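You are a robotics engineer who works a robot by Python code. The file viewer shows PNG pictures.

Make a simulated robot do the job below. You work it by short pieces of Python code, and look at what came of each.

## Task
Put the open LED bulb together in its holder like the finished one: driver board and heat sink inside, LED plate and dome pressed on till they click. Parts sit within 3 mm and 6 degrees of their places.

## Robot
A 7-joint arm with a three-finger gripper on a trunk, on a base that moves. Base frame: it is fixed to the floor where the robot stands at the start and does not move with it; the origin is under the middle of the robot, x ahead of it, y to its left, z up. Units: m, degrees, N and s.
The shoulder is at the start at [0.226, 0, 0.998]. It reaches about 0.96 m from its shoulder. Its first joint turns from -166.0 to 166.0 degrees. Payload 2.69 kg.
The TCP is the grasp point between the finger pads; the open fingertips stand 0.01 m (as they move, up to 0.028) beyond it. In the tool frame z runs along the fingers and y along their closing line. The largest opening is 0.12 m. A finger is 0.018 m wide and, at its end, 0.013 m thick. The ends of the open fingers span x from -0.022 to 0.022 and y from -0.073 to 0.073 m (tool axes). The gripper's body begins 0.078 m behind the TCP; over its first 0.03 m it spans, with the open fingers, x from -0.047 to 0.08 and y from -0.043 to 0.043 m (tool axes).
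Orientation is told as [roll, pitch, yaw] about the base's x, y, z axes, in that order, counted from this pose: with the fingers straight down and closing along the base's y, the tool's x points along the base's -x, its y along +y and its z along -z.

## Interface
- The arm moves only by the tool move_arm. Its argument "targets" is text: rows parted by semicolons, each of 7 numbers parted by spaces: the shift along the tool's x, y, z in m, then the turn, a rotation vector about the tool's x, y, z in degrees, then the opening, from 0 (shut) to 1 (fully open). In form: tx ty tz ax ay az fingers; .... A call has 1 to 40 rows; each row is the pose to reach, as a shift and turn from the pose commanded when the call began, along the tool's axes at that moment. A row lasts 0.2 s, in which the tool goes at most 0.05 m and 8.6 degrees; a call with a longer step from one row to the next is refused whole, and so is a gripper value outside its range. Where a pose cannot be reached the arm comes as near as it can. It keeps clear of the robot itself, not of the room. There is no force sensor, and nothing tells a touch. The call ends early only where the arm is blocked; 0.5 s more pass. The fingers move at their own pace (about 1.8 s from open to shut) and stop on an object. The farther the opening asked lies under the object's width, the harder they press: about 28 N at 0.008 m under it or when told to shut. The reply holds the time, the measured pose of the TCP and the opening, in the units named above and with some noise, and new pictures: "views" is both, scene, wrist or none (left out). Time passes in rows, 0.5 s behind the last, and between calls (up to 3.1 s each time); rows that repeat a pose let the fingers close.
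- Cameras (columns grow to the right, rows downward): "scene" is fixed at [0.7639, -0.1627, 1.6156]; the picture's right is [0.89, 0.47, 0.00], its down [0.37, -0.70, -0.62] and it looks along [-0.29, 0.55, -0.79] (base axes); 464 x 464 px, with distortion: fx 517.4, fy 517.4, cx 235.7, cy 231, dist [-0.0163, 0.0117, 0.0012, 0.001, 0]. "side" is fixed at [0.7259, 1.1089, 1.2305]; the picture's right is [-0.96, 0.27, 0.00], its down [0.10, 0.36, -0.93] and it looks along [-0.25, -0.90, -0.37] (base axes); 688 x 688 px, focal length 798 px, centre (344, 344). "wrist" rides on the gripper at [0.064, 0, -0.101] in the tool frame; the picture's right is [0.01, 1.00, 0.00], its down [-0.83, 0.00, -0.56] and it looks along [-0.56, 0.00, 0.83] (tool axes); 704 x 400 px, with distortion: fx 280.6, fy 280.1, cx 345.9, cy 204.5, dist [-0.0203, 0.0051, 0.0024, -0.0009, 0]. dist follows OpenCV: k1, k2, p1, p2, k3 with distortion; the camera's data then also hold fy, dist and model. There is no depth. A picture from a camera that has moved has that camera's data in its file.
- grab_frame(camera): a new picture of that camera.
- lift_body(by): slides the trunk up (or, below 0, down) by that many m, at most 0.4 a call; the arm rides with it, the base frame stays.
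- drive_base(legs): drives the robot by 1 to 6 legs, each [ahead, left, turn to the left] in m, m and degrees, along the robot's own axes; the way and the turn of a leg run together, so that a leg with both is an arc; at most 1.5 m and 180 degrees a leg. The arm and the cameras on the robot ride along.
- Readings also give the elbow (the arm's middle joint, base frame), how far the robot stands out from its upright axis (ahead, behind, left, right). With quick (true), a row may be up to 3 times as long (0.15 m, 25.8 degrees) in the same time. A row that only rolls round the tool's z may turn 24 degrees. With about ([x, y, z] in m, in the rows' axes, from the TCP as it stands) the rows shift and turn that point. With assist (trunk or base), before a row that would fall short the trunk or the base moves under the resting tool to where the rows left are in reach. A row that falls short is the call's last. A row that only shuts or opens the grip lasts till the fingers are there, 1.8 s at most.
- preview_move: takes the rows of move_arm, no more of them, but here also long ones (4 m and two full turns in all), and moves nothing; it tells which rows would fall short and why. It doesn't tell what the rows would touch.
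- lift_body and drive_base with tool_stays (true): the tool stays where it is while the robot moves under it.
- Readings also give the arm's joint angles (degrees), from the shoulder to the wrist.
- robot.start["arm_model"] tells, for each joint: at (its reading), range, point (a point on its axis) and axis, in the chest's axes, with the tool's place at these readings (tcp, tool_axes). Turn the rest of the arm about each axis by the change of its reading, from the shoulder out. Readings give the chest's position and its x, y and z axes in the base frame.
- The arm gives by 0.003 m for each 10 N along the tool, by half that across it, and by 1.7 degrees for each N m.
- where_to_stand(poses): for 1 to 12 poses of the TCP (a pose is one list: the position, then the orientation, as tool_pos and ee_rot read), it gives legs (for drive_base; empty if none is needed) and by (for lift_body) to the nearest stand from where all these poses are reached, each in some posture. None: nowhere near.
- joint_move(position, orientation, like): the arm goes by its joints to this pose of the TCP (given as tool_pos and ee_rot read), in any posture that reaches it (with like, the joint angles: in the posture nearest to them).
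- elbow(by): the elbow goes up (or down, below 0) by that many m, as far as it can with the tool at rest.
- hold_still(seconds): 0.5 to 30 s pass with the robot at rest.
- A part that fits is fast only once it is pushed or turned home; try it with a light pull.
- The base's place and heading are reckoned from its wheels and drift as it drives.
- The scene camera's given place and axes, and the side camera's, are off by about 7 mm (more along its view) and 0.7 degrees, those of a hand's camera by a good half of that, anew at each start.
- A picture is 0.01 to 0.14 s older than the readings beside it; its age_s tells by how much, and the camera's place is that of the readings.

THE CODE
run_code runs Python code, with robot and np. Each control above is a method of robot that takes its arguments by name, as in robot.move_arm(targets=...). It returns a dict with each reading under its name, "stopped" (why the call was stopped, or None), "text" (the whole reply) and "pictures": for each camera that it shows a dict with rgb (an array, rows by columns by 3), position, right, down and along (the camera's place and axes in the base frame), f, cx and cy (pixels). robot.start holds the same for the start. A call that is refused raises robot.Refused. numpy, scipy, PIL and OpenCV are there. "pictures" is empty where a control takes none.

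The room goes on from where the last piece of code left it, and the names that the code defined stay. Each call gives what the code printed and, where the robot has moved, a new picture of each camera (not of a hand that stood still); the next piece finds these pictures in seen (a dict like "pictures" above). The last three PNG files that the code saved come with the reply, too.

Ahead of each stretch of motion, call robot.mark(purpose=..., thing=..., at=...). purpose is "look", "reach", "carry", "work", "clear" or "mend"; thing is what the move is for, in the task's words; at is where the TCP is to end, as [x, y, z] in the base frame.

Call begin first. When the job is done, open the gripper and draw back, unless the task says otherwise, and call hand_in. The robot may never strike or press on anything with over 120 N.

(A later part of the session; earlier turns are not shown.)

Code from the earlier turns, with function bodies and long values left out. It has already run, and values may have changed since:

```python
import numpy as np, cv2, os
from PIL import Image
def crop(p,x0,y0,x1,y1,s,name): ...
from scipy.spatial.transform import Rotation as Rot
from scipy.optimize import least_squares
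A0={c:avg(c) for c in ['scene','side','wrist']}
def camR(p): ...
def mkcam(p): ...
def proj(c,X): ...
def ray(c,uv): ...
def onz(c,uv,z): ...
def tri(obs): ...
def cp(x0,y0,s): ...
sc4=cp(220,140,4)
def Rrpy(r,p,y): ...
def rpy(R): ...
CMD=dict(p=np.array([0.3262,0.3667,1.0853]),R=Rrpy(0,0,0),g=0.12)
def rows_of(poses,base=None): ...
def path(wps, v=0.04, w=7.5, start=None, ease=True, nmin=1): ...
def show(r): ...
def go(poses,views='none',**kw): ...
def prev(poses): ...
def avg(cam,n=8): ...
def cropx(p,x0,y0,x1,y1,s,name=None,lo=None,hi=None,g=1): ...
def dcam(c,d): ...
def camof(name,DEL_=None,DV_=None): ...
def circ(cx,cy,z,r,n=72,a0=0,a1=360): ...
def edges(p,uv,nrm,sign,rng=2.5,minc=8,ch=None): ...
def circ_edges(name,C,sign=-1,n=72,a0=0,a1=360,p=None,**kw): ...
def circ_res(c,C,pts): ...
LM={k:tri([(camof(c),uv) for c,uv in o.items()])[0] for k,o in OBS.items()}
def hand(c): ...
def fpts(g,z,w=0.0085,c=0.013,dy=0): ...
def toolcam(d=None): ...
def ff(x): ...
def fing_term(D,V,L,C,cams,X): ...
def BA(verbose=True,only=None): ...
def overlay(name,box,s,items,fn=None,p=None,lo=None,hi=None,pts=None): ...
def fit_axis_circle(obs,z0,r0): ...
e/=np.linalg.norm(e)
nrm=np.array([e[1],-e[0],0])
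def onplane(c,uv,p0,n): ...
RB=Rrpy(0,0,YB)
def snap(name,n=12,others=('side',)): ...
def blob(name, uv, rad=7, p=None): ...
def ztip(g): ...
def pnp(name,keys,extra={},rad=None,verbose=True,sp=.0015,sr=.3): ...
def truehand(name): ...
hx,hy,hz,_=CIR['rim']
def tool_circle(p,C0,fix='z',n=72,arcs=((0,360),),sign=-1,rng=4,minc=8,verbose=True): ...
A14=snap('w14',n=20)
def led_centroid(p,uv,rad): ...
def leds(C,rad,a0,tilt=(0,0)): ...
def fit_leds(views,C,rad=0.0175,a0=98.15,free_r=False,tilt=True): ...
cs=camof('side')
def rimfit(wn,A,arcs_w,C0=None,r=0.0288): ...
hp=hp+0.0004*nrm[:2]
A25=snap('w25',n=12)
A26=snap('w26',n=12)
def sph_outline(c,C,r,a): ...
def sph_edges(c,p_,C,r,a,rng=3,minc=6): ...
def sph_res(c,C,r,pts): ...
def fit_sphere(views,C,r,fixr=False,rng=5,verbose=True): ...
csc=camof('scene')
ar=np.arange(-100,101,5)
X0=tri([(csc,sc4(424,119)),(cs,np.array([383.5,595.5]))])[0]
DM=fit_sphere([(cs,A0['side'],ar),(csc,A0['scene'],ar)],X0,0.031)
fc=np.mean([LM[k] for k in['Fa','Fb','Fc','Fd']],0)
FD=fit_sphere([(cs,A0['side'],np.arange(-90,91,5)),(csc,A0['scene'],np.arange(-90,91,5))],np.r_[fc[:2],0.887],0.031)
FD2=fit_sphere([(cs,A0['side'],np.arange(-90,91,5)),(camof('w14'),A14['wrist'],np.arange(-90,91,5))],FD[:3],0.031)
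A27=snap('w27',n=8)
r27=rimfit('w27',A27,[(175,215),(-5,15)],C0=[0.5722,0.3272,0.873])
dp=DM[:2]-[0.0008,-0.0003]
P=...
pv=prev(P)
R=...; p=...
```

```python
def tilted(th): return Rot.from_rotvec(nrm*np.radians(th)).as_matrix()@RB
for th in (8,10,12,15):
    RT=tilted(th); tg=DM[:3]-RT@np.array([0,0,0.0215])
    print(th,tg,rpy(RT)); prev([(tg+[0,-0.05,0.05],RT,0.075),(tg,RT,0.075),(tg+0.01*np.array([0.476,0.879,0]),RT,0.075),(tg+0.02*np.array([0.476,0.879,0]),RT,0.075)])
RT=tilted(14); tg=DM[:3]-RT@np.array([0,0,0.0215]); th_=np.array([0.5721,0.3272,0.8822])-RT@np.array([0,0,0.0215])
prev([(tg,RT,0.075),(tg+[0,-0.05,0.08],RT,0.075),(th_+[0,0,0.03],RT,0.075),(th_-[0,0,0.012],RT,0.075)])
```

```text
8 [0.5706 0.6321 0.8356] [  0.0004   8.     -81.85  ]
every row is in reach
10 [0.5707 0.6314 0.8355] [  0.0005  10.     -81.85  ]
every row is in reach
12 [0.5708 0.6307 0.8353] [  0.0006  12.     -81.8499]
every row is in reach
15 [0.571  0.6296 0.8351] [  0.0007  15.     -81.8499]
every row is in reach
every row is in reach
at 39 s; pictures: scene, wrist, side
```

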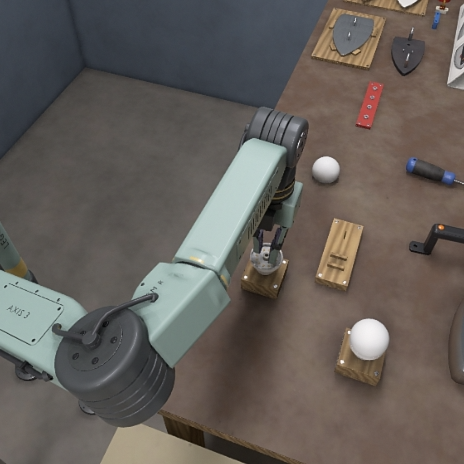

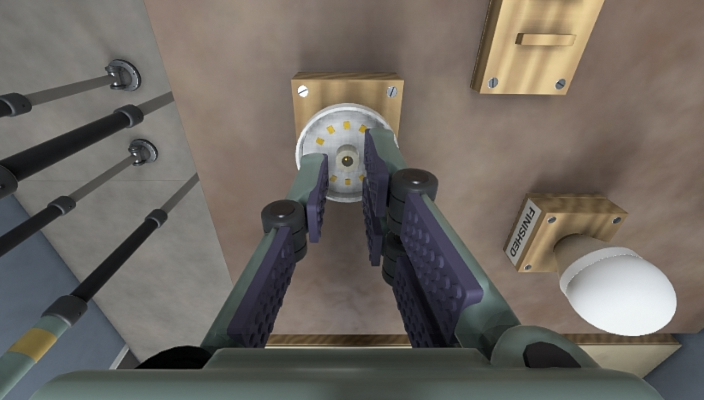

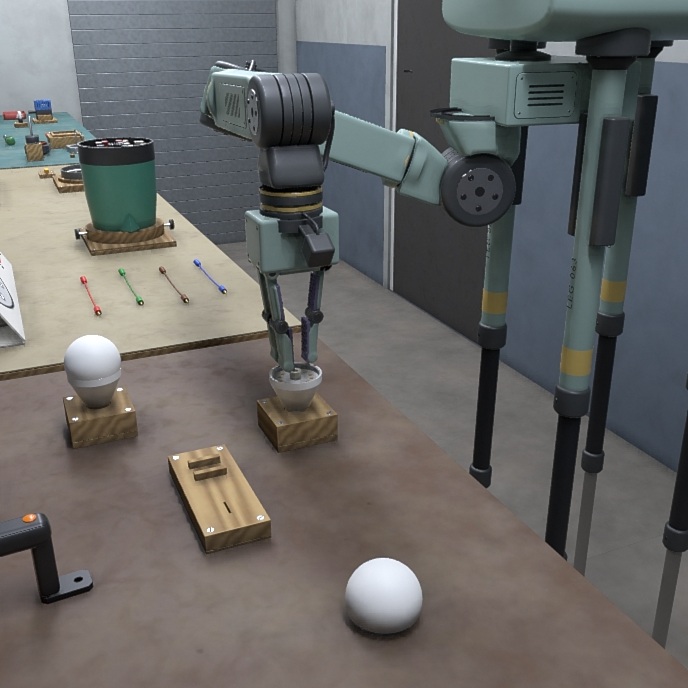

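```python
RT=tilted(11); tg=DM[:3]-RT@np.array([0,0,0.0215])-[0.0006,-0.0002,-0.0012]
zt=RT[:,2]
P=path([([0.574,0.39,0.925],tilted(2.5),0.04),([0.580,0.53,0.906],tilted(9),0.074),(tg-0.038*zt-0.014*e,RT,0.076),(tg-0.011*zt,RT,0.076)],v=0.04)+[(tg-0.003*zt,RT,0.074),(tg,RT,0.072)]
print(np.array([np.r_[q[0],q[2]] for q in P])); pv=prev(P)
if 'every row is in reach' in pv['text']:
    robot.mark(purpose='reach',thing='dome',at=[float(v) for v in tg])
    r=go(P)
    A28=snap('w28',n=12,others=('side','scene'))
    p,R=truehand('w28')
    overlay('w28',(236,76,456,266),5,[sph_outline(camof('w28'),DM[:3],0.030,np.arange(0,360,6.))],'a.png')
    overlay('side',(310,520,460,650),7,[sph_outline(cs,DM[:3],0.030,np.arange(0,360,6.)),p+fpts(0.072,ztip(0.072),.00887)@R.T],'b.png',p=A28['side'])
```

```text
[[0.5717 0.3472 0.9196 0.0254]
 [0.5736 0.3827 0.9248 0.0378]
 [0.5755 0.4184 0.9239 0.0487]
 [0.5775 0.4545 0.92   0.0597]
 [0.5792 0.4903 0.9141 0.0688]
 [0.58   0.5254 0.907  0.0738]
 [0.5786 0.5609 0.8978 0.0751]
 [0.575  0.595  0.8837 0.0759]
 [0.5718 0.6206 0.8621 0.076 ]
 [0.5705 0.6292 0.8474 0.076 ]
 [0.5703 0.6307 0.8395 0.074 ]
 [0.5702 0.6312 0.8366 0.072 ]]
every row is in reach
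{'stopped': None, 't': 42.2, 'tool_pos': [0.5706, 0.6325, 0.8368], 'ee_rot': [-0.1, 10.7, -81.7], 'finger_gap': 0.0716, 'joint angles': [-35.7, 97.8, -93.7, 46.8, -78.8, 82.3, -16.0], 'elbow': [0.495, 0.2374, 1.0448], 'chest position': [0.1261, 0.0009, 0.9996]}
cmd [0.5702 0.6312 0.8366] [  0.0005  11.     -81.8499] err mm [0.4113 1.2533 0.2018]
w28 hand [0.5709 0.6312 0.8356] [ -0.0363  10.8241 -81.563 ] -cmd mm [ 0.7281 -0.082  -0.9706]
at 42 s; pictures: scene, wrist, side, a.png, b.png
```

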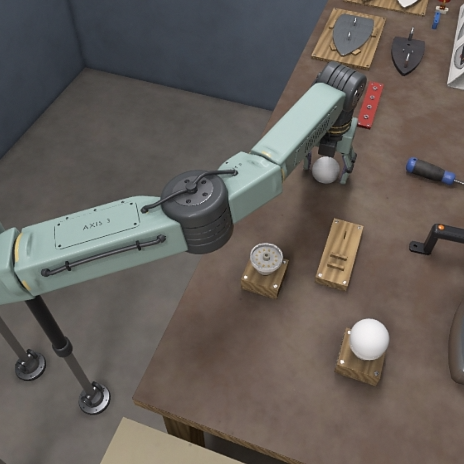

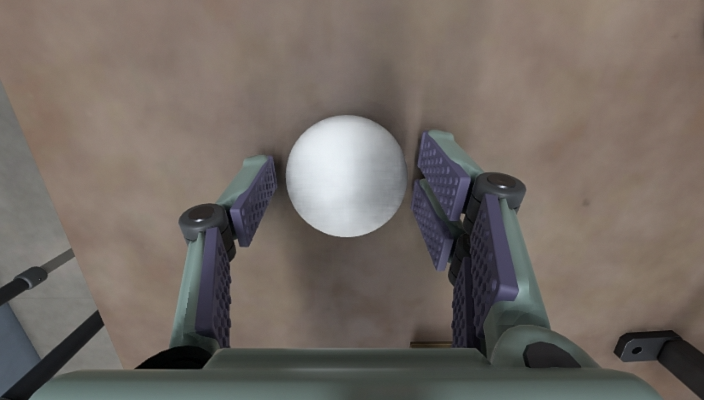

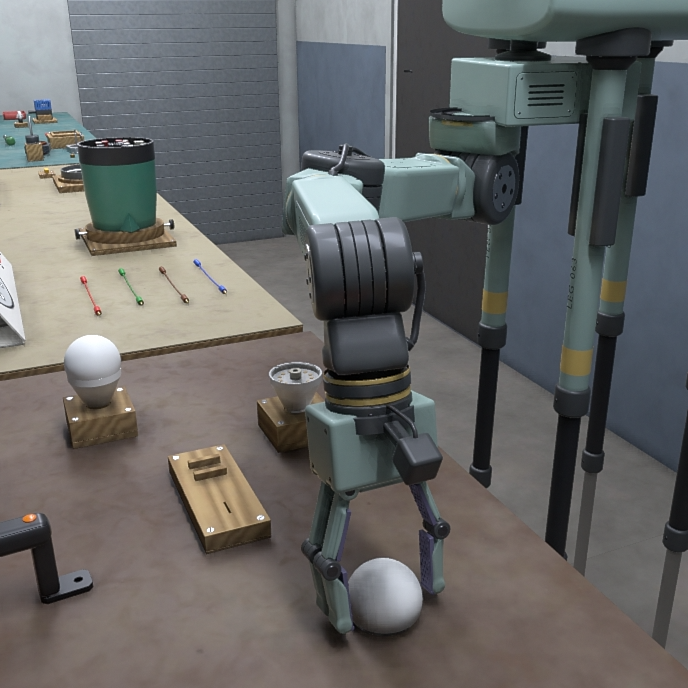

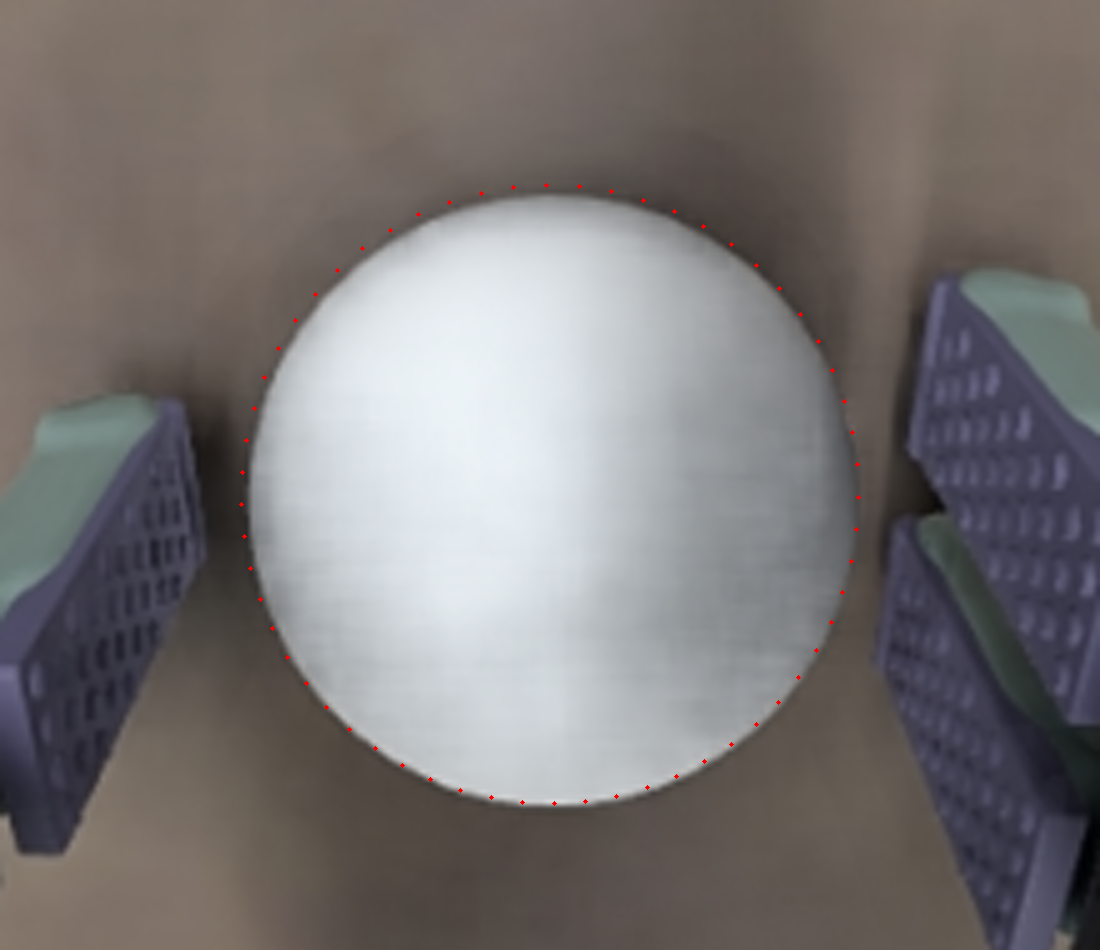

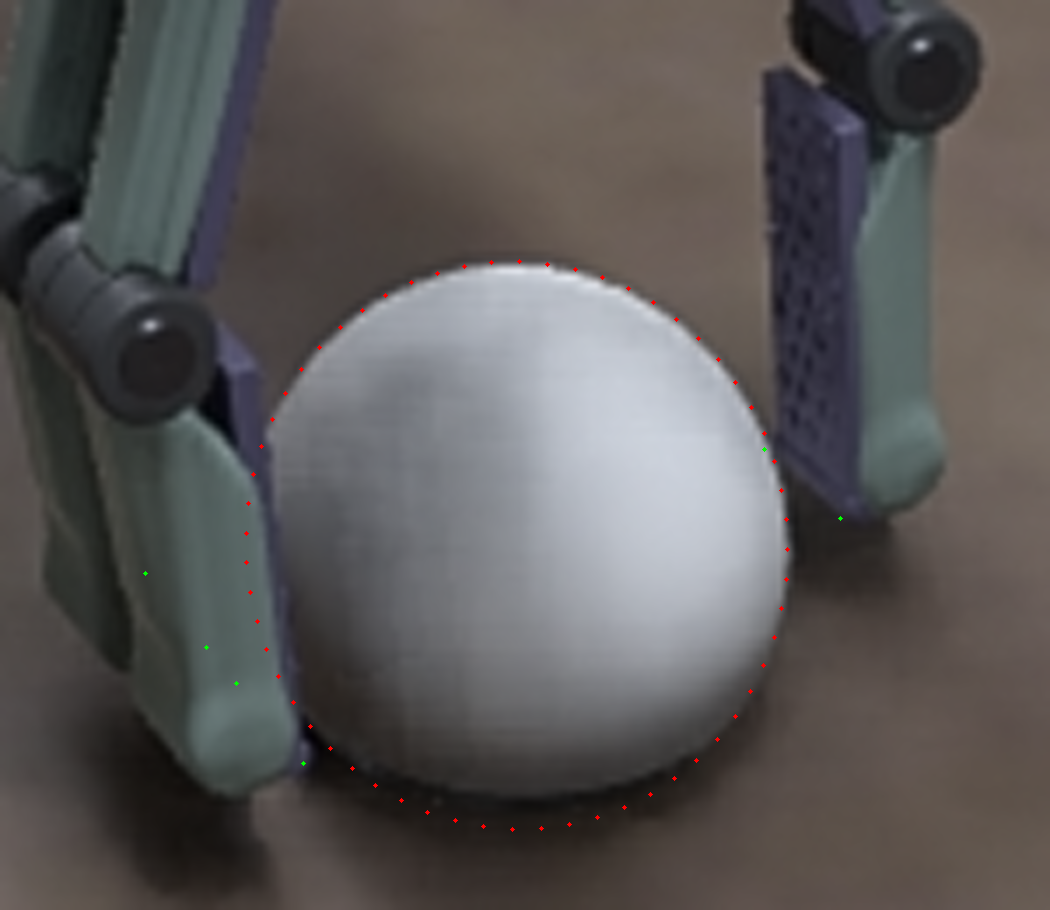

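```python
def sph_outline(c,C,r,a):
    d=C-c['pos']; D=np.linalg.norm(d); d/=D
    up=-c['R'][:,1]; up=up-d*(d@up); up/=np.linalg.norm(up); rt=np.cross(d,up)
    cc=C-d*r*r/D; rr=r*np.sqrt(1-(r/D)**2); a=np.radians(a)
    return cc+rr*(np.cos(a)[:,None]*up+np.sin(a)[:,None]*rt)
aa=np.arange(0,360,5)
for rr in (0.0297,0.030):
    D1=fit_sphere([(toolcam(),A28['wrist'],aa)],np.array([0,0,0.0215]),rr,fixr=True); print(D1*1e3)
```

```text
sphere [-0.0008  0.0002  0.0218  0.0297] [(71, -0.04, 0.3)]
[-0.7942  0.1533 21.8219 29.7   ]
sphere [-0.0015  0.0002  0.0231  0.03  ] [(71, -0.04, 0.3)]
[-1.461   0.1622 23.0758 30.    ]
at 42 s; pictures: none, as the robot has not moved
```

```python
tg=CMD['p']+RT@np.array([-0.0009,0.0001,0.0009]); g=0.050
r=go([(tg,RT,0.064),(tg,RT,g)])
A29=snap('w29',n=8)
D1=fit_sphere([(toolcam(),A29['wrist'],np.r_[np.arange(-60,61,5),np.arange(125,236,5)])],np.array([0,0,0.0215]),0.02985,fixr=True); print(D1*1e3)
Image.fromarray(np.hstack([cropx(A['side'],320,540,450,650,5,hi=230,g=.7) for A in(A28,A29)])).save('a.png')
```

```text
{'stopped': None, 't': 43.5, 'tool_pos': [0.5704, 0.6314, 0.8355], 'ee_rot': [-0.1, 10.7, -81.7], 'finger_gap': 0.0587, 'joint angles': [-35.4, 97.7, -93.7, 47.2, -78.8, 82.1, -15.8], 'elbow': [0.4967, 0.2353, 1.0452], 'chest position': [0.1261, 0.0009, 0.9996]}
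cmd [0.5704 0.6306 0.8355] [  0.0005  11.     -81.8499] err mm [ 0.0114  0.8437 -0.043 ]
w29 hand [0.572  0.6298 0.8346] [ -0.0179  10.8651 -81.6078] -cmd mm [ 1.6144 -0.7143 -0.9467]
sphere [0.0002 0.0001 0.0217 0.0299] [(48, -0.0, 0.12)]
[ 0.1539  0.1271 21.7005 29.85  ]
at 44 s; pictures: scene, wrist, side, a.png
```

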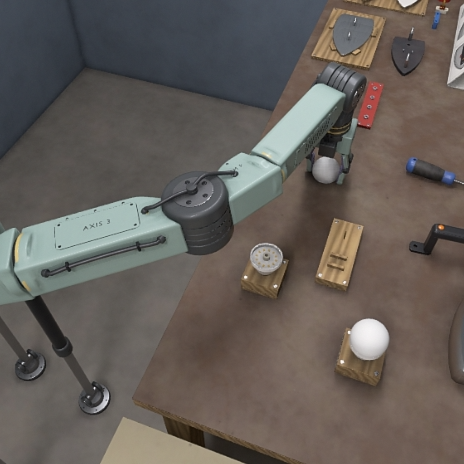

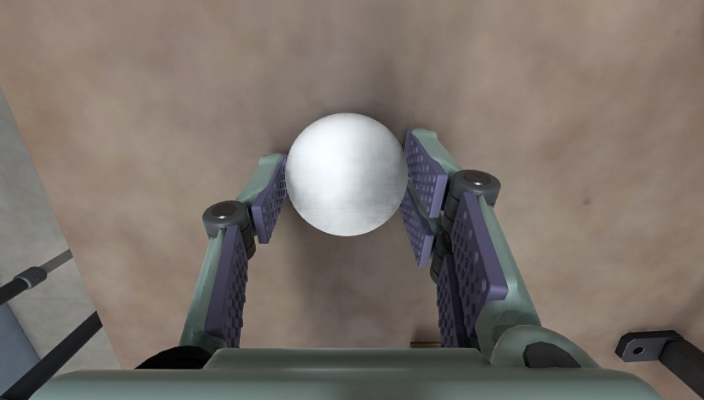

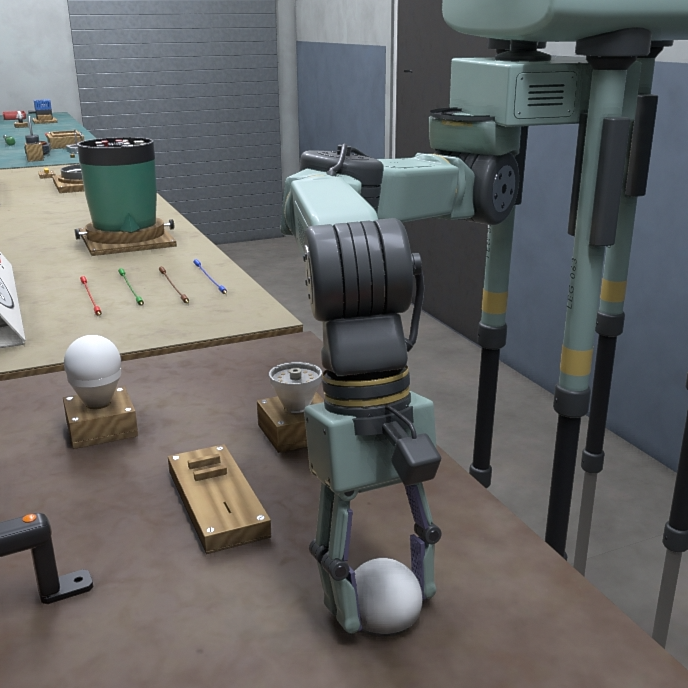

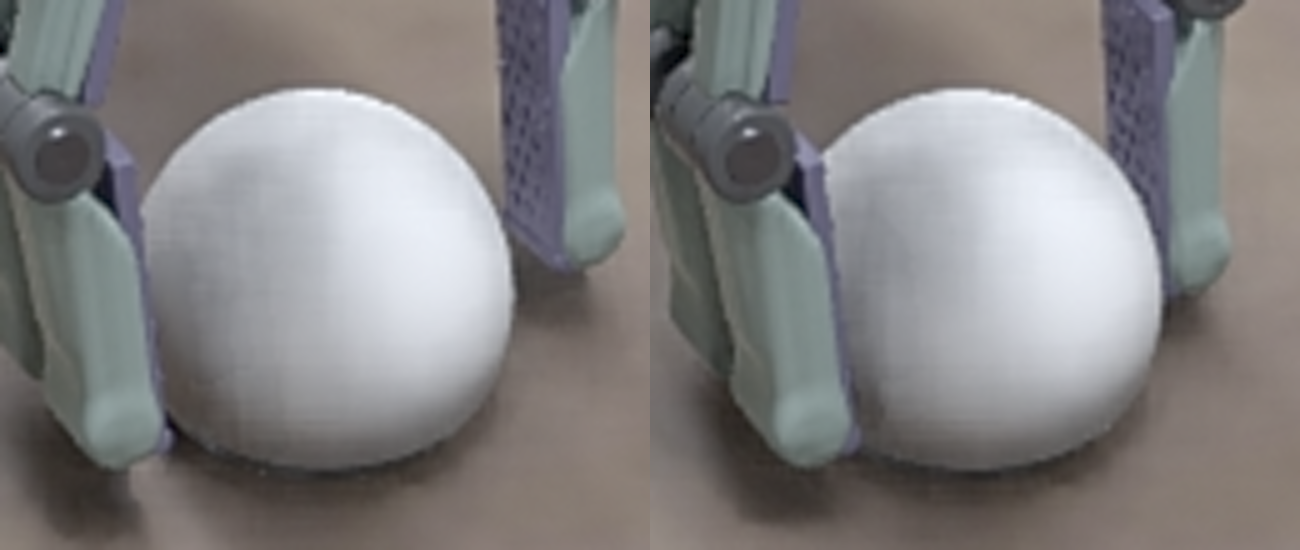

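```python
DH=D1[:3].copy()
def dome_cmd(z,xy=(0.5721,0.3272)): return np.r_[xy,z]-RT@DH-[0.0007,-0.0004,-0.0005]
robot.mark(purpose='carry',thing='dome',at=[float(v) for v in dome_cmd(0.884)])
p0=CMD['p'].copy()
P=[(p0+[0,0,0.006],RT,g)]
P+=path([(p0+[0,-0.018,0.035],RT,g),([0.571,0.52,0.918],RT,g),([0.572,0.39,0.934],RT,g),(dome_cmd(0.906)+[0,0.004,0],RT,g)],v=0.04,start=dict(p=P[0][0],R=RT,g=g))
P+=[(dome_cmd(z),RT,g) for z in (0.8975,0.8935)]
print(np.array([q[0] for q in P])); pv=prev(P)
if 'every row is in reach' in pv['text']:
    r=go(P)
    A30=snap('w30',n=16); 
    cropx(A30['wrist'],236,76,456,266,5,'a.png')
    cropx(A30['side'],240,300,350,430,8,'b.png',hi=240,g=.8)
```

```text
[[0.5704 0.6306 0.8415]
 [0.5704 0.6207 0.8602]
 [0.5704 0.5958 0.8845]
 [0.5707 0.5626 0.9035]
 [0.571  0.5268 0.9164]
 [0.5712 0.4915 0.9236]
 [0.5716 0.4548 0.9294]
 [0.5719 0.4175 0.9331]
 [0.572  0.3806 0.9338]
 [0.5719 0.3439 0.9304]
 [0.5719 0.3273 0.9278]
 [0.5719 0.3233 0.9193]
 [0.5719 0.3233 0.9153]]
every row is in reach
{'stopped': None, 't': 46.5, 'tool_pos': [0.5722, 0.3236, 0.913], 'ee_rot': [-0.1, 11.0, -81.8], 'finger_gap': 0.0587, 'joint angles': [18.8, 104.9, -78.1, 109.6, -70.9, 84.9, -5.0], 'elbow': [0.5652, -0.0786, 1.0985], 'chest position': [0.1254, -0.0001, 0.9969]}
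cmd [0.5719 0.3233 0.9153] [  0.0005  11.     -81.8499] err mm [ 0.3176  0.2664 -2.2724]
w30 hand [0.5722 0.323  0.9143] [  0.0666  11.012  -81.6694] -cmd mm [ 0.2792 -0.2973 -0.9878]
at 47 s; pictures: scene, wrist, side, a.png, b.png
```

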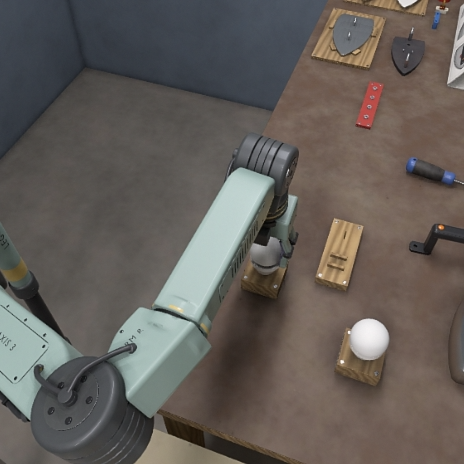

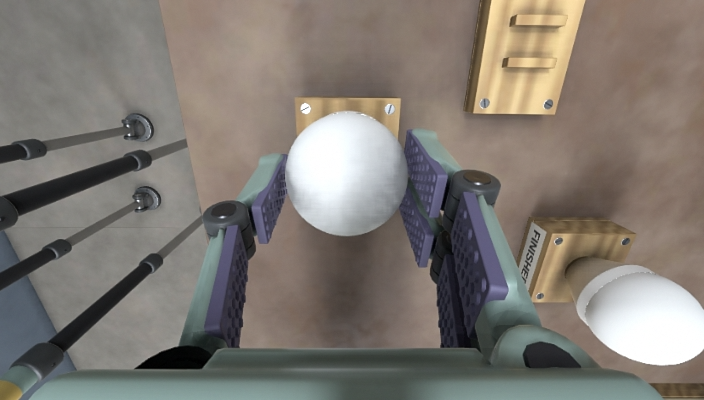

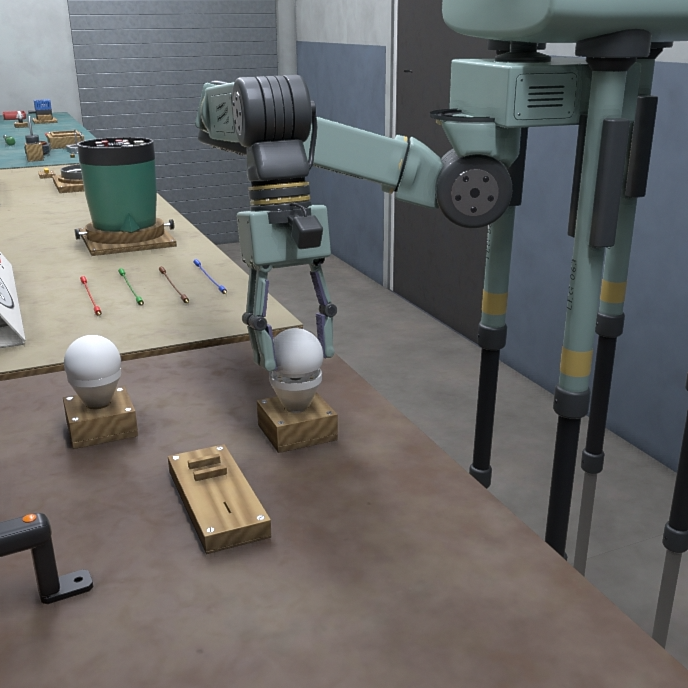

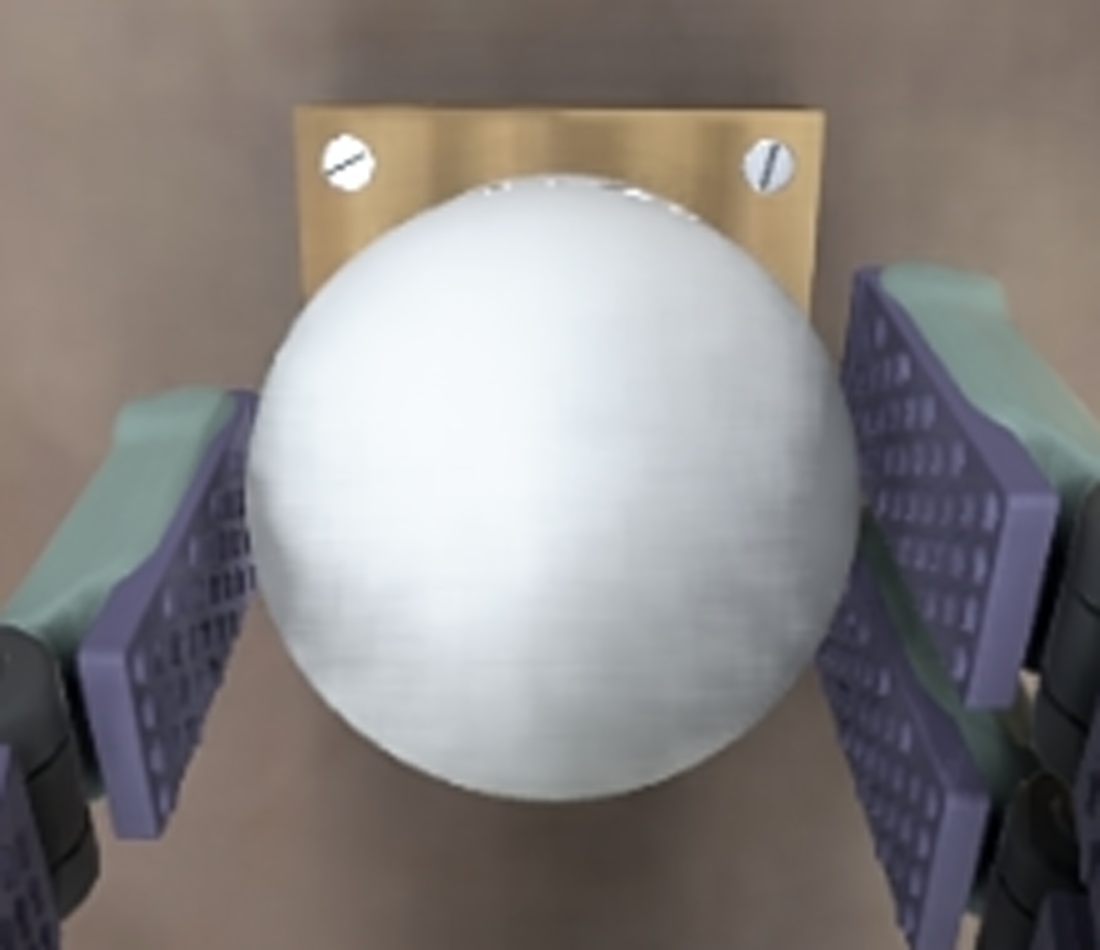

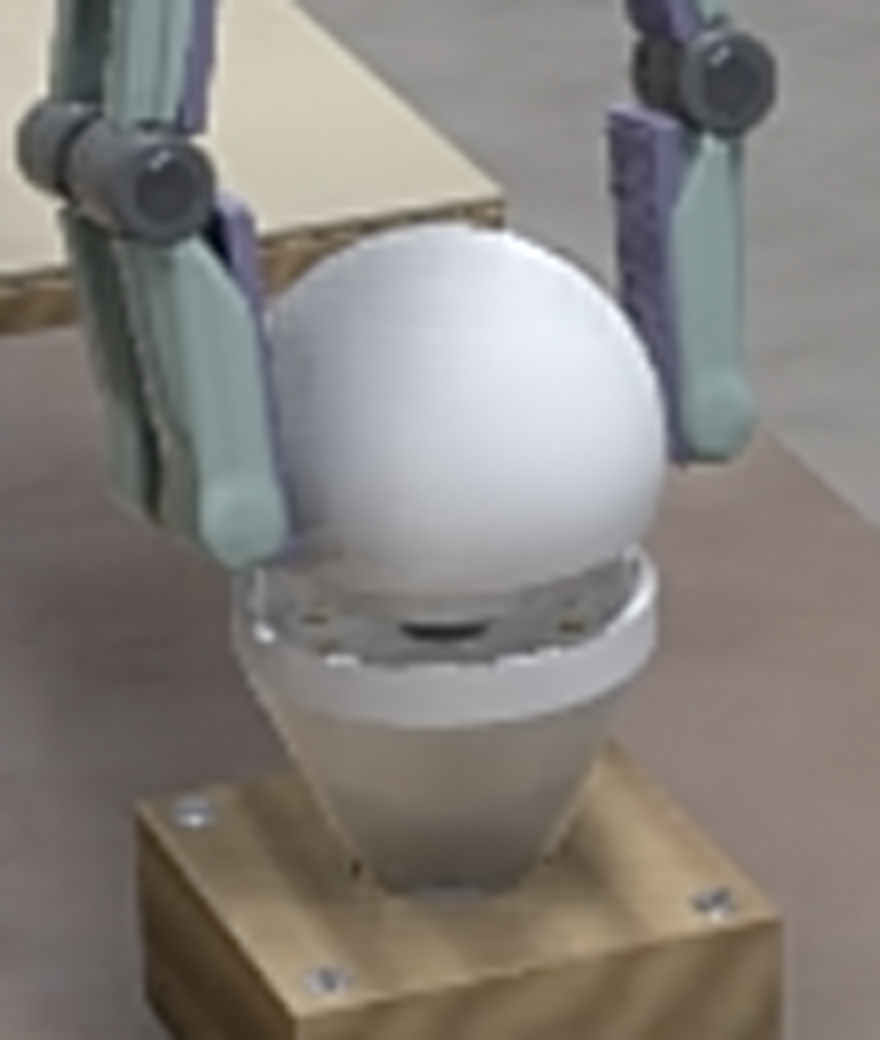

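```python
c=pnp('w30',['Hc','Hd','Ta','Tb','Fd','Fc','Fa'])
p,R=truehand('w30'); print(p,rpy(R),(p-CMD['p'])*1e3)
wa=np.r_[np.arange(-65,-44,5),np.arange(50,66,5),np.arange(125,236,5)]
D2=fit_sphere([(toolcam(),A30['wrist'],wa)],DH,0.02985,fixr=True,rng=2); print(D2*1e3)
Dw=p+R@DH; print('dome centre (hand)',Dw)
D3=fit_sphere([(camof('w30'),A30['wrist'],wa),(cs,A30['side'],np.r_[np.arange(-55,-25,5),np.arange(20,100,5)])],Dw,0.02985,fixr=True,rng=2)
overlay('side',(255,335,340,405),13,[circ(*Dw[:2],Dw[2]-0.0093,0.0283),circ(*Dw[:2],Dw[2]-0.0152,0.0257),circ(*r27,0.0288)],'b.png',p=A30['side'],lo=40,hi=220)
cropx(A30['side'],255,335,340,405,13,'a.png',60,200)
```

```text
pnp w30 [-0.3408 -0.7798 -0.1255] [ 0.1546 -0.0253 -0.0393] {'Hc': [0.06, 0.09], 'Hd': [-0.05, -0.15], 'Ta': [-0.09, 0.29], 'Tb': [0.07, -0.04], 'Fd': [0.03, -0.01], 'Fc': [0.14, -0.19], 'Fa': [-0.19, 0.03]}
[0.5717 0.3225 0.914 ] [  0.0268  11.1663 -81.6495] [-0.1611 -0.7836 -1.2334]
sphere [0.0002 0.0001 0.0217 0.0298] [(32, 0.02, 0.33)]
[ 0.198   0.1242 21.7201 29.85  ]
dome centre (hand) [0.5712 0.3269 0.8928]
sphere [0.5712 0.3269 0.8927 0.0299] [(31, 0.0, 0.25), (22, 0.06, 0.24)]
at 47 s; pictures: b.png, a.png
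```

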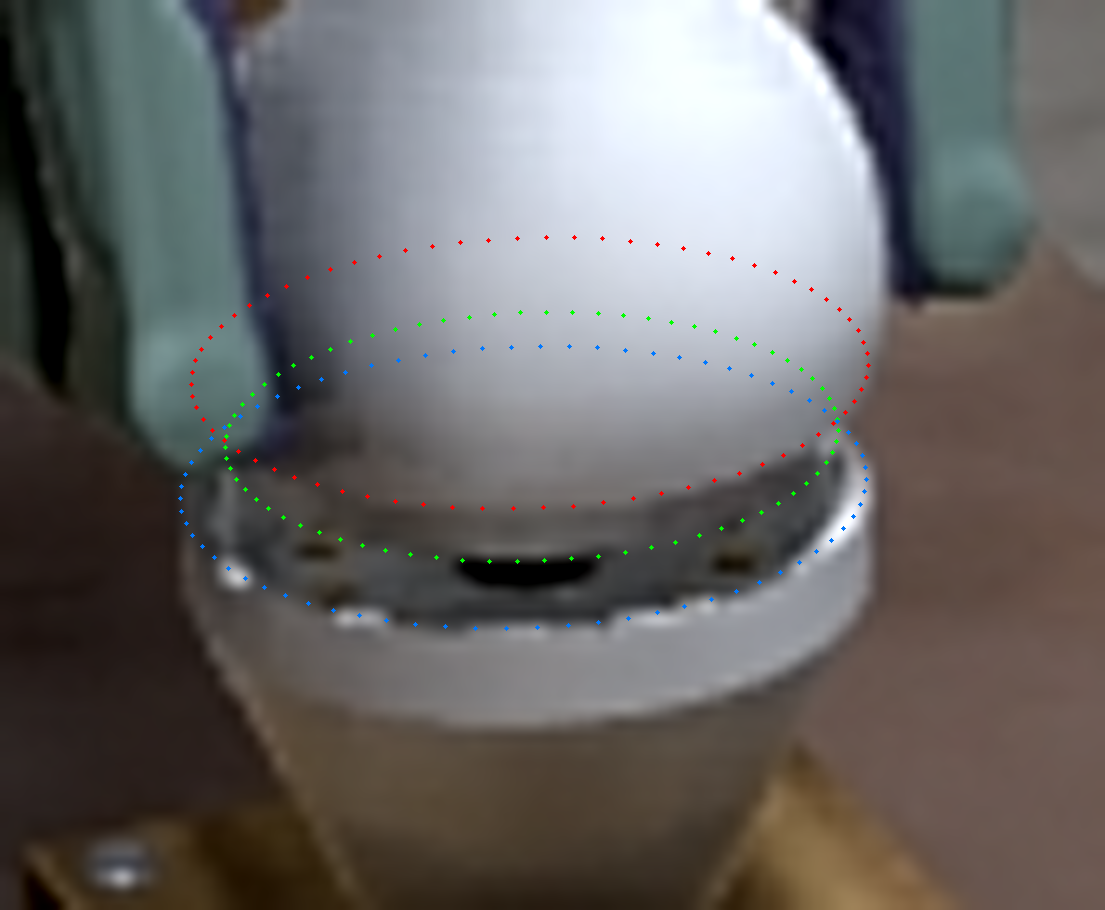

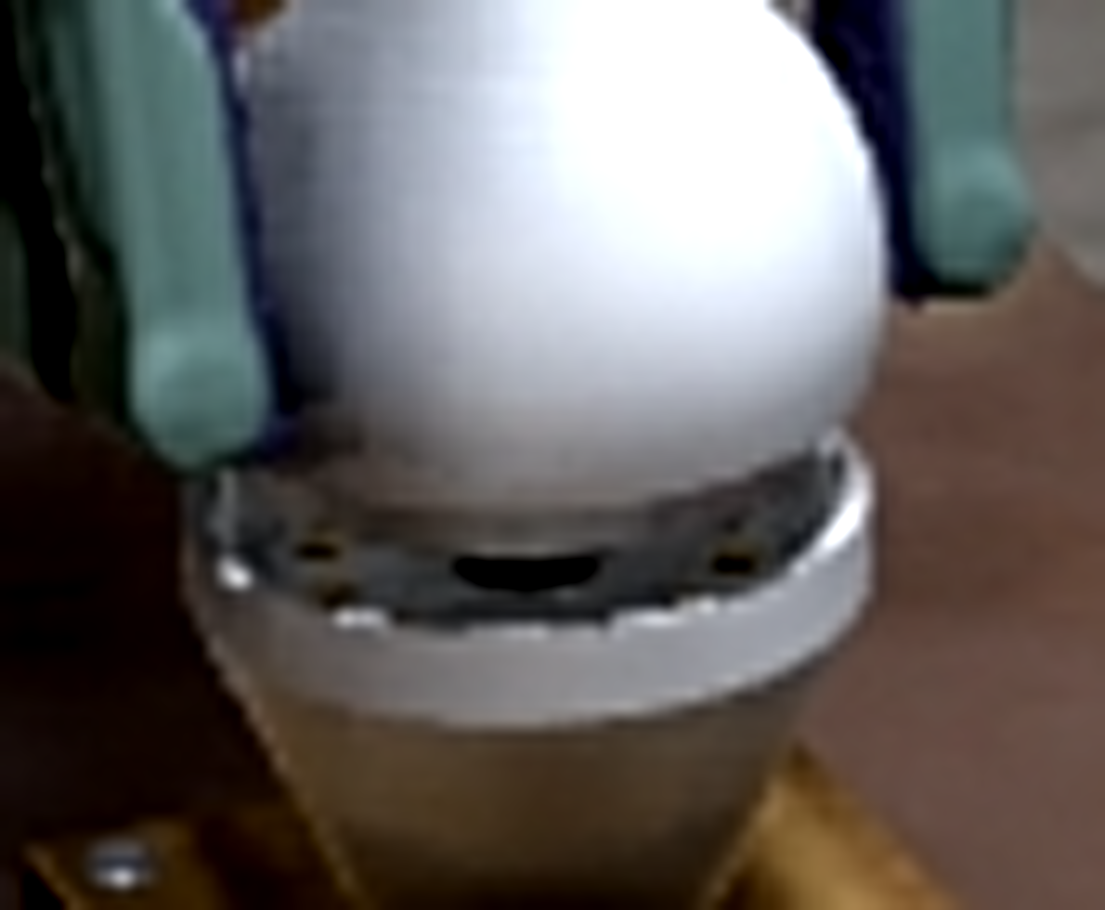

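```python
dxy=(0.5726,0.3272)
r=go([(dome_cmd(z,dxy),RT,g) for z in (0.8912,0.8890,0.8870,0.8852,0.8838)])
def dome_check(name,z0):
    A=snap(name,n=12); c=pnp(name,['Hc','Hd','Tb','Fd','Fc','Fa'],verbose=False)
    p,R=truehand(name); print('true hand',p,rpy(R),(p-CMD['p'])*1e3)
    wa=np.r_[np.arange(-65,-54,5),np.arange(55,66,5),np.arange(125,236,5)]
    D2=fit_sphere([(toolcam(),A['wrist'],wa)],DH,0.02985,fixr=True,rng=3,verbose=False); print('in hand',D2*1e3,'->',p+R@D2[:3])
    D3=fit_sphere([(camof(name),A['wrist'],wa),(cs,A['side'],np.r_[np.arange(-50,-25,5),np.arange(0,95,5)])],p+R@D2[:3],0.02985,fixr=True,rng=2)
    q=circ_edges('side',[D3[0],D3[1],z0-0.0088,0.0288],a0=25,a1=135,n=24,rng=3,p=A['side'],minc=4)
    s=least_squares(lambda x:circ_res(cs,[D3[0],D3[1],x[0]-0.0088,0.0288],q),[z0],x_scale=1e-3,loss='soft_l1',f_scale=.3); print('rim z',s.x,'dome centre over rim mm',(D3[2]-s.x[0])*1e3)
    return A,D3
A31,D31=dome_check('w31',0.873)
q=circ_edges('side',[FD[0],FD[1],0.873-0.0088,0.0288],a0=40,a1=150,n=24,rng=3,p=A31['side'],minc=4)
s=least_squares(lambda x:circ_res(cs,[FD[0],FD[1],x[0]-0.0088,0.0288],q),[0.873],x_scale=1e-3,loss='soft_l1',f_scale=.3); print('finished rim z',s.x,(FD[2]-s.x[0])*1e3)
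cropx(A31['side'],245,315,345,425,9,'a.png',hi=240,g=.8)
cropx(A31['wrist'],256,86,436,246,5,'b.png')
```

```text
{'stopped': None, 't': 47.7, 'tool_pos': [0.5734, 0.3222, 0.9051], 'ee_rot': [0.0, 11.0, -81.8], 'finger_gap': 0.0587, 'joint angles': [18.9, 104.3, -78.9, 109.9, -71.7, 84.2, -5.1], 'elbow': [0.5658, -0.0789, 1.0946], 'chest position': [0.1255, -0.0001, 0.9969]}
cmd [0.5724 0.3233 0.9056] [  0.0005  11.     -81.8499] err mm [ 1.0176 -1.1336 -0.4724]
w31 hand [0.5731 0.3225 0.9045] [ -0.063   11.0816 -81.7099] -cmd mm [ 0.7046 -0.8017 -1.0428]
true hand [0.5737 0.3223 0.9052] [  0.0804  11.2433 -81.665 ] [ 1.2847 -1.0244 -0.3935]
in hand [ 0.2771  0.1425 21.6273 29.85  ] -> [0.5732 0.3268 0.884 ]
sphere [0.5732 0.3268 0.8841 0.0299] [(29, 0.02, 0.24), (24, 0.07, 0.25)]
rim z [0.8734] dome centre over rim mm 10.631030907367833
finished rim z [0.8735] 8.805783397874078
at 48 s; pictures: scene, wrist, side, a.png, b.png
```

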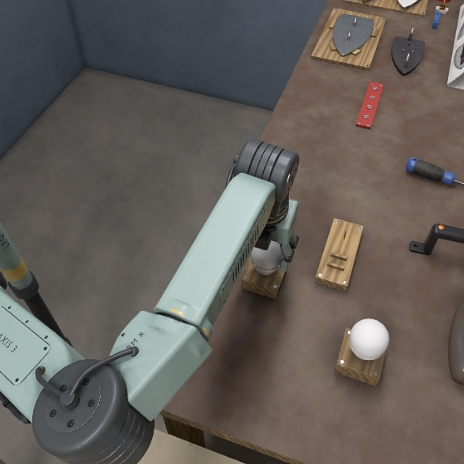

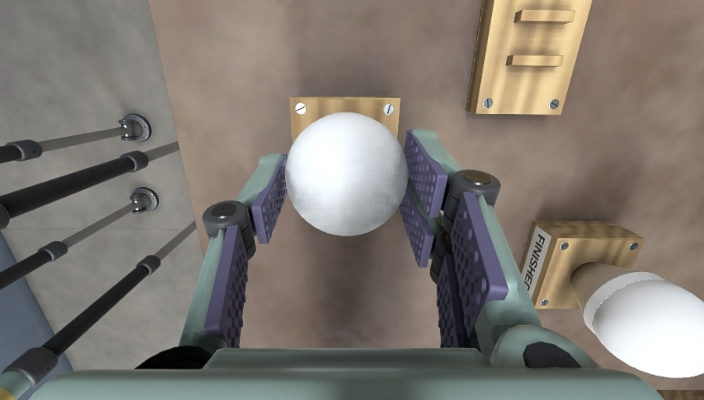

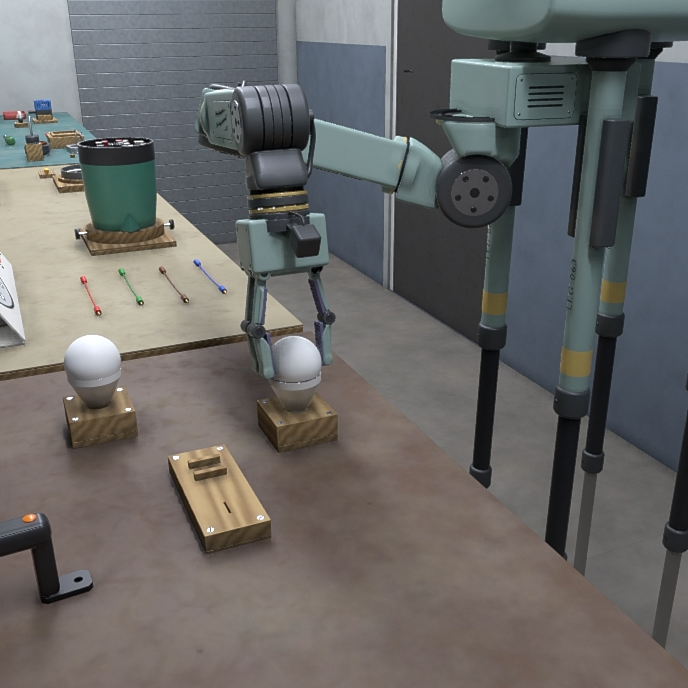

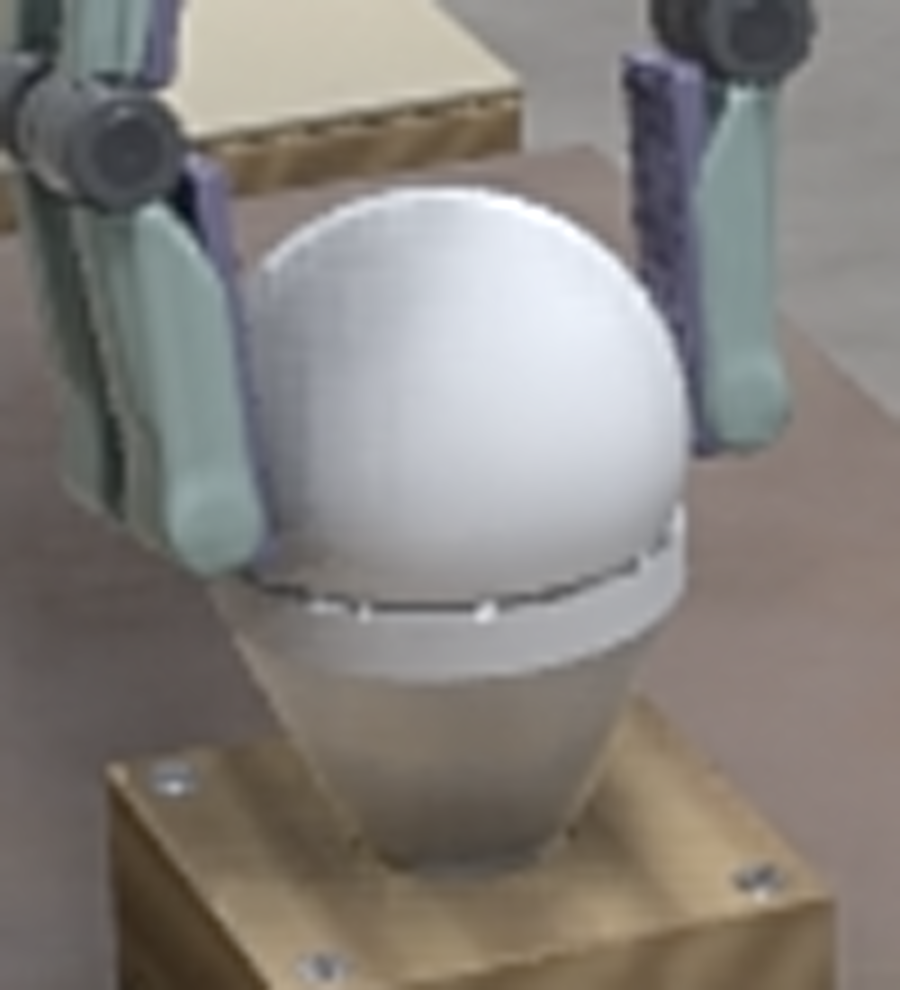

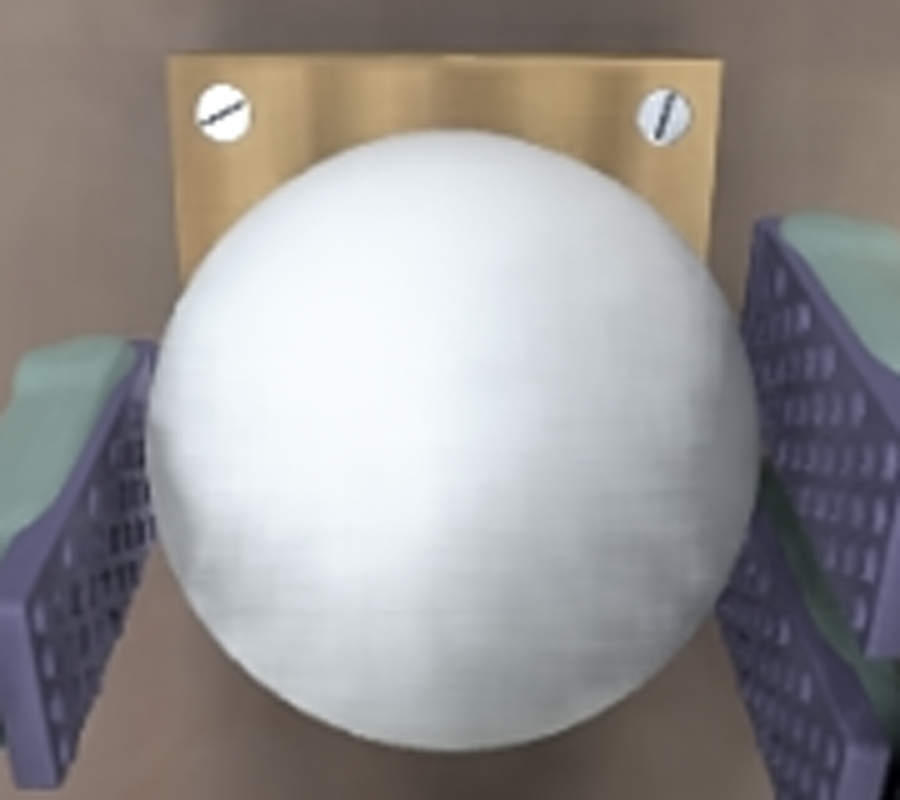

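```python
robot.mark(purpose='work',thing='dome',at=[float(v) for v in dome_cmd(0.8822)])
dxy=np.array([0.5717,0.3275])
def press_xy(z): return dxy+e[:2]*0.094*max(0,0.8825-z)
r=go([(dome_cmd(z,press_xy(z)),RT,g) for z in (0.8825,0.8808,0.8790,0.8770,0.8750,0.8733)])
A32,D32=dome_check('w32',0.873)
cropx(A32['side'],245,315,345,425,9,'a.png',hi=240,g=.8)
```

```text
{'stopped': None, 't': 49.2, 'tool_pos': [0.5709, 0.3258, 0.9022], 'ee_rot': [0.3, 11.3, -81.8], 'finger_gap': 0.0587, 'joint angles': [18.9, 104.1, -79.2, 110.3, -72.2, 83.7, -4.8], 'elbow': [0.5654, -0.0794, 1.0942], 'chest position': [0.1251, -0.0008, 0.9971]}
cmd [0.5714 0.3245 0.8951] [  0.0005  11.     -81.8499] err mm [-0.4598  1.3104  7.1276]
w32 hand [0.5721 0.3246 0.9023] [  0.2365  11.2329 -81.5743] -cmd mm [0.705  0.1243 7.247 ]
true hand [0.572  0.3232 0.9032] [  0.2613  11.4072 -81.6318] [ 0.6434 -1.25    8.136 ]
in hand [ 0.2097  0.1227 21.6504 29.85  ] -> [0.5716 0.3277 0.882 ]
sphere [0.5716 0.3277 0.882  0.0299] [(29, 0.02, 0.23), (23, 0.01, 0.15)]
rim z [0.873] dome centre over rim mm 8.9433516113967
at 49 s; pictures: scene, wrist, side, a.png
```

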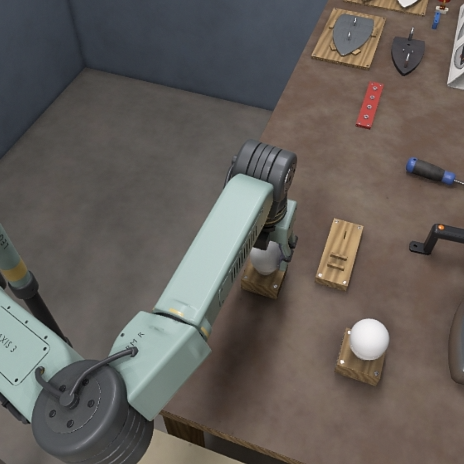

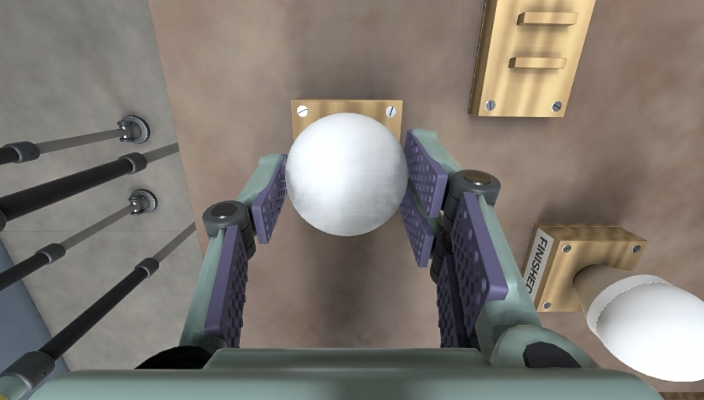

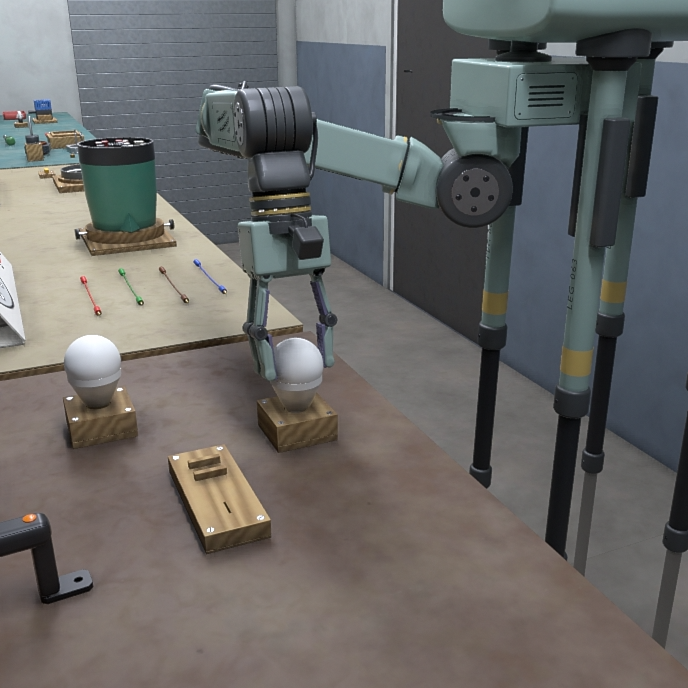

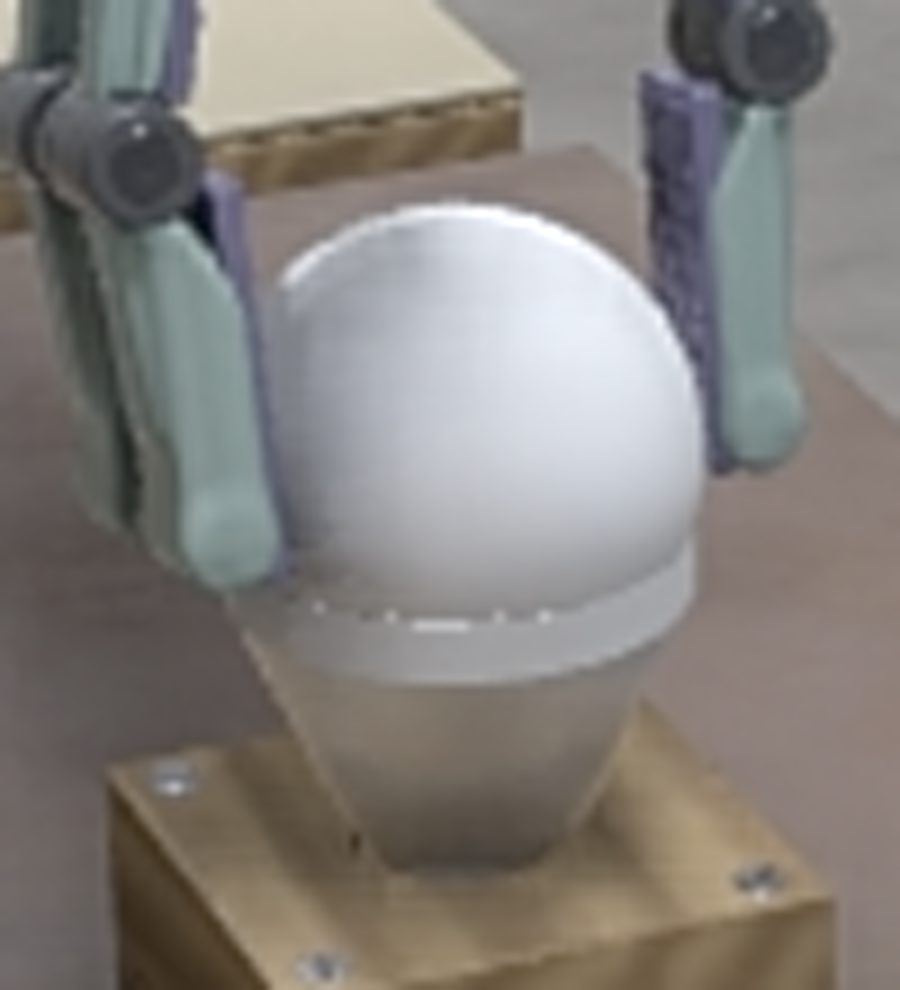

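```python
r=go([(dome_cmd(z,press_xy(z)),RT,g) for z in (0.8775,0.8815,0.8840,0.8856)])
A33,D33=dome_check('w33',0.876)
Image.fromarray(np.hstack([cropx(A['side'],250,320,345,425,7,hi=240,g=.8) for A in(A32,A33)])).save('a.png')
```

```text
{'stopped': None, 't': 50.3, 'tool_pos': [0.572, 0.3237, 0.9059], 'ee_rot': [-0.2, 10.9, -81.9], 'finger_gap': 0.0587, 'joint angles': [18.8, 104.5, -78.9, 110.0, -71.6, 84.3, -4.9], 'elbow': [0.5646, -0.0787, 1.0955], 'chest position': [0.1269, 0.0001, 0.9973]}
cmd [0.5715 0.3236 0.9074] [  0.0005  11.     -81.8499] err mm [ 0.5176  0.0664 -1.4724]
w33 hand [0.5729 0.3231 0.9053] [ -0.0416  11.0973 -81.6572] -cmd mm [ 1.3769 -0.5597 -2.0545]
true hand [0.572  0.3232 0.906 ] [  0.034   11.1752 -81.6619] [ 0.5469 -0.4212 -1.3541]
in hand [ 0.3164  0.1373 21.538  29.85  ] -> [0.5715 0.3277 0.885 ]
sphere [0.5715 0.3277 0.8849 0.0299] [(28, 0.03, 0.25), (24, 0.02, 0.13)]
rim z [0.876] dome centre over rim mm 8.979191649800766
at 50 s; pictures: scene, wrist, side, a.png
```

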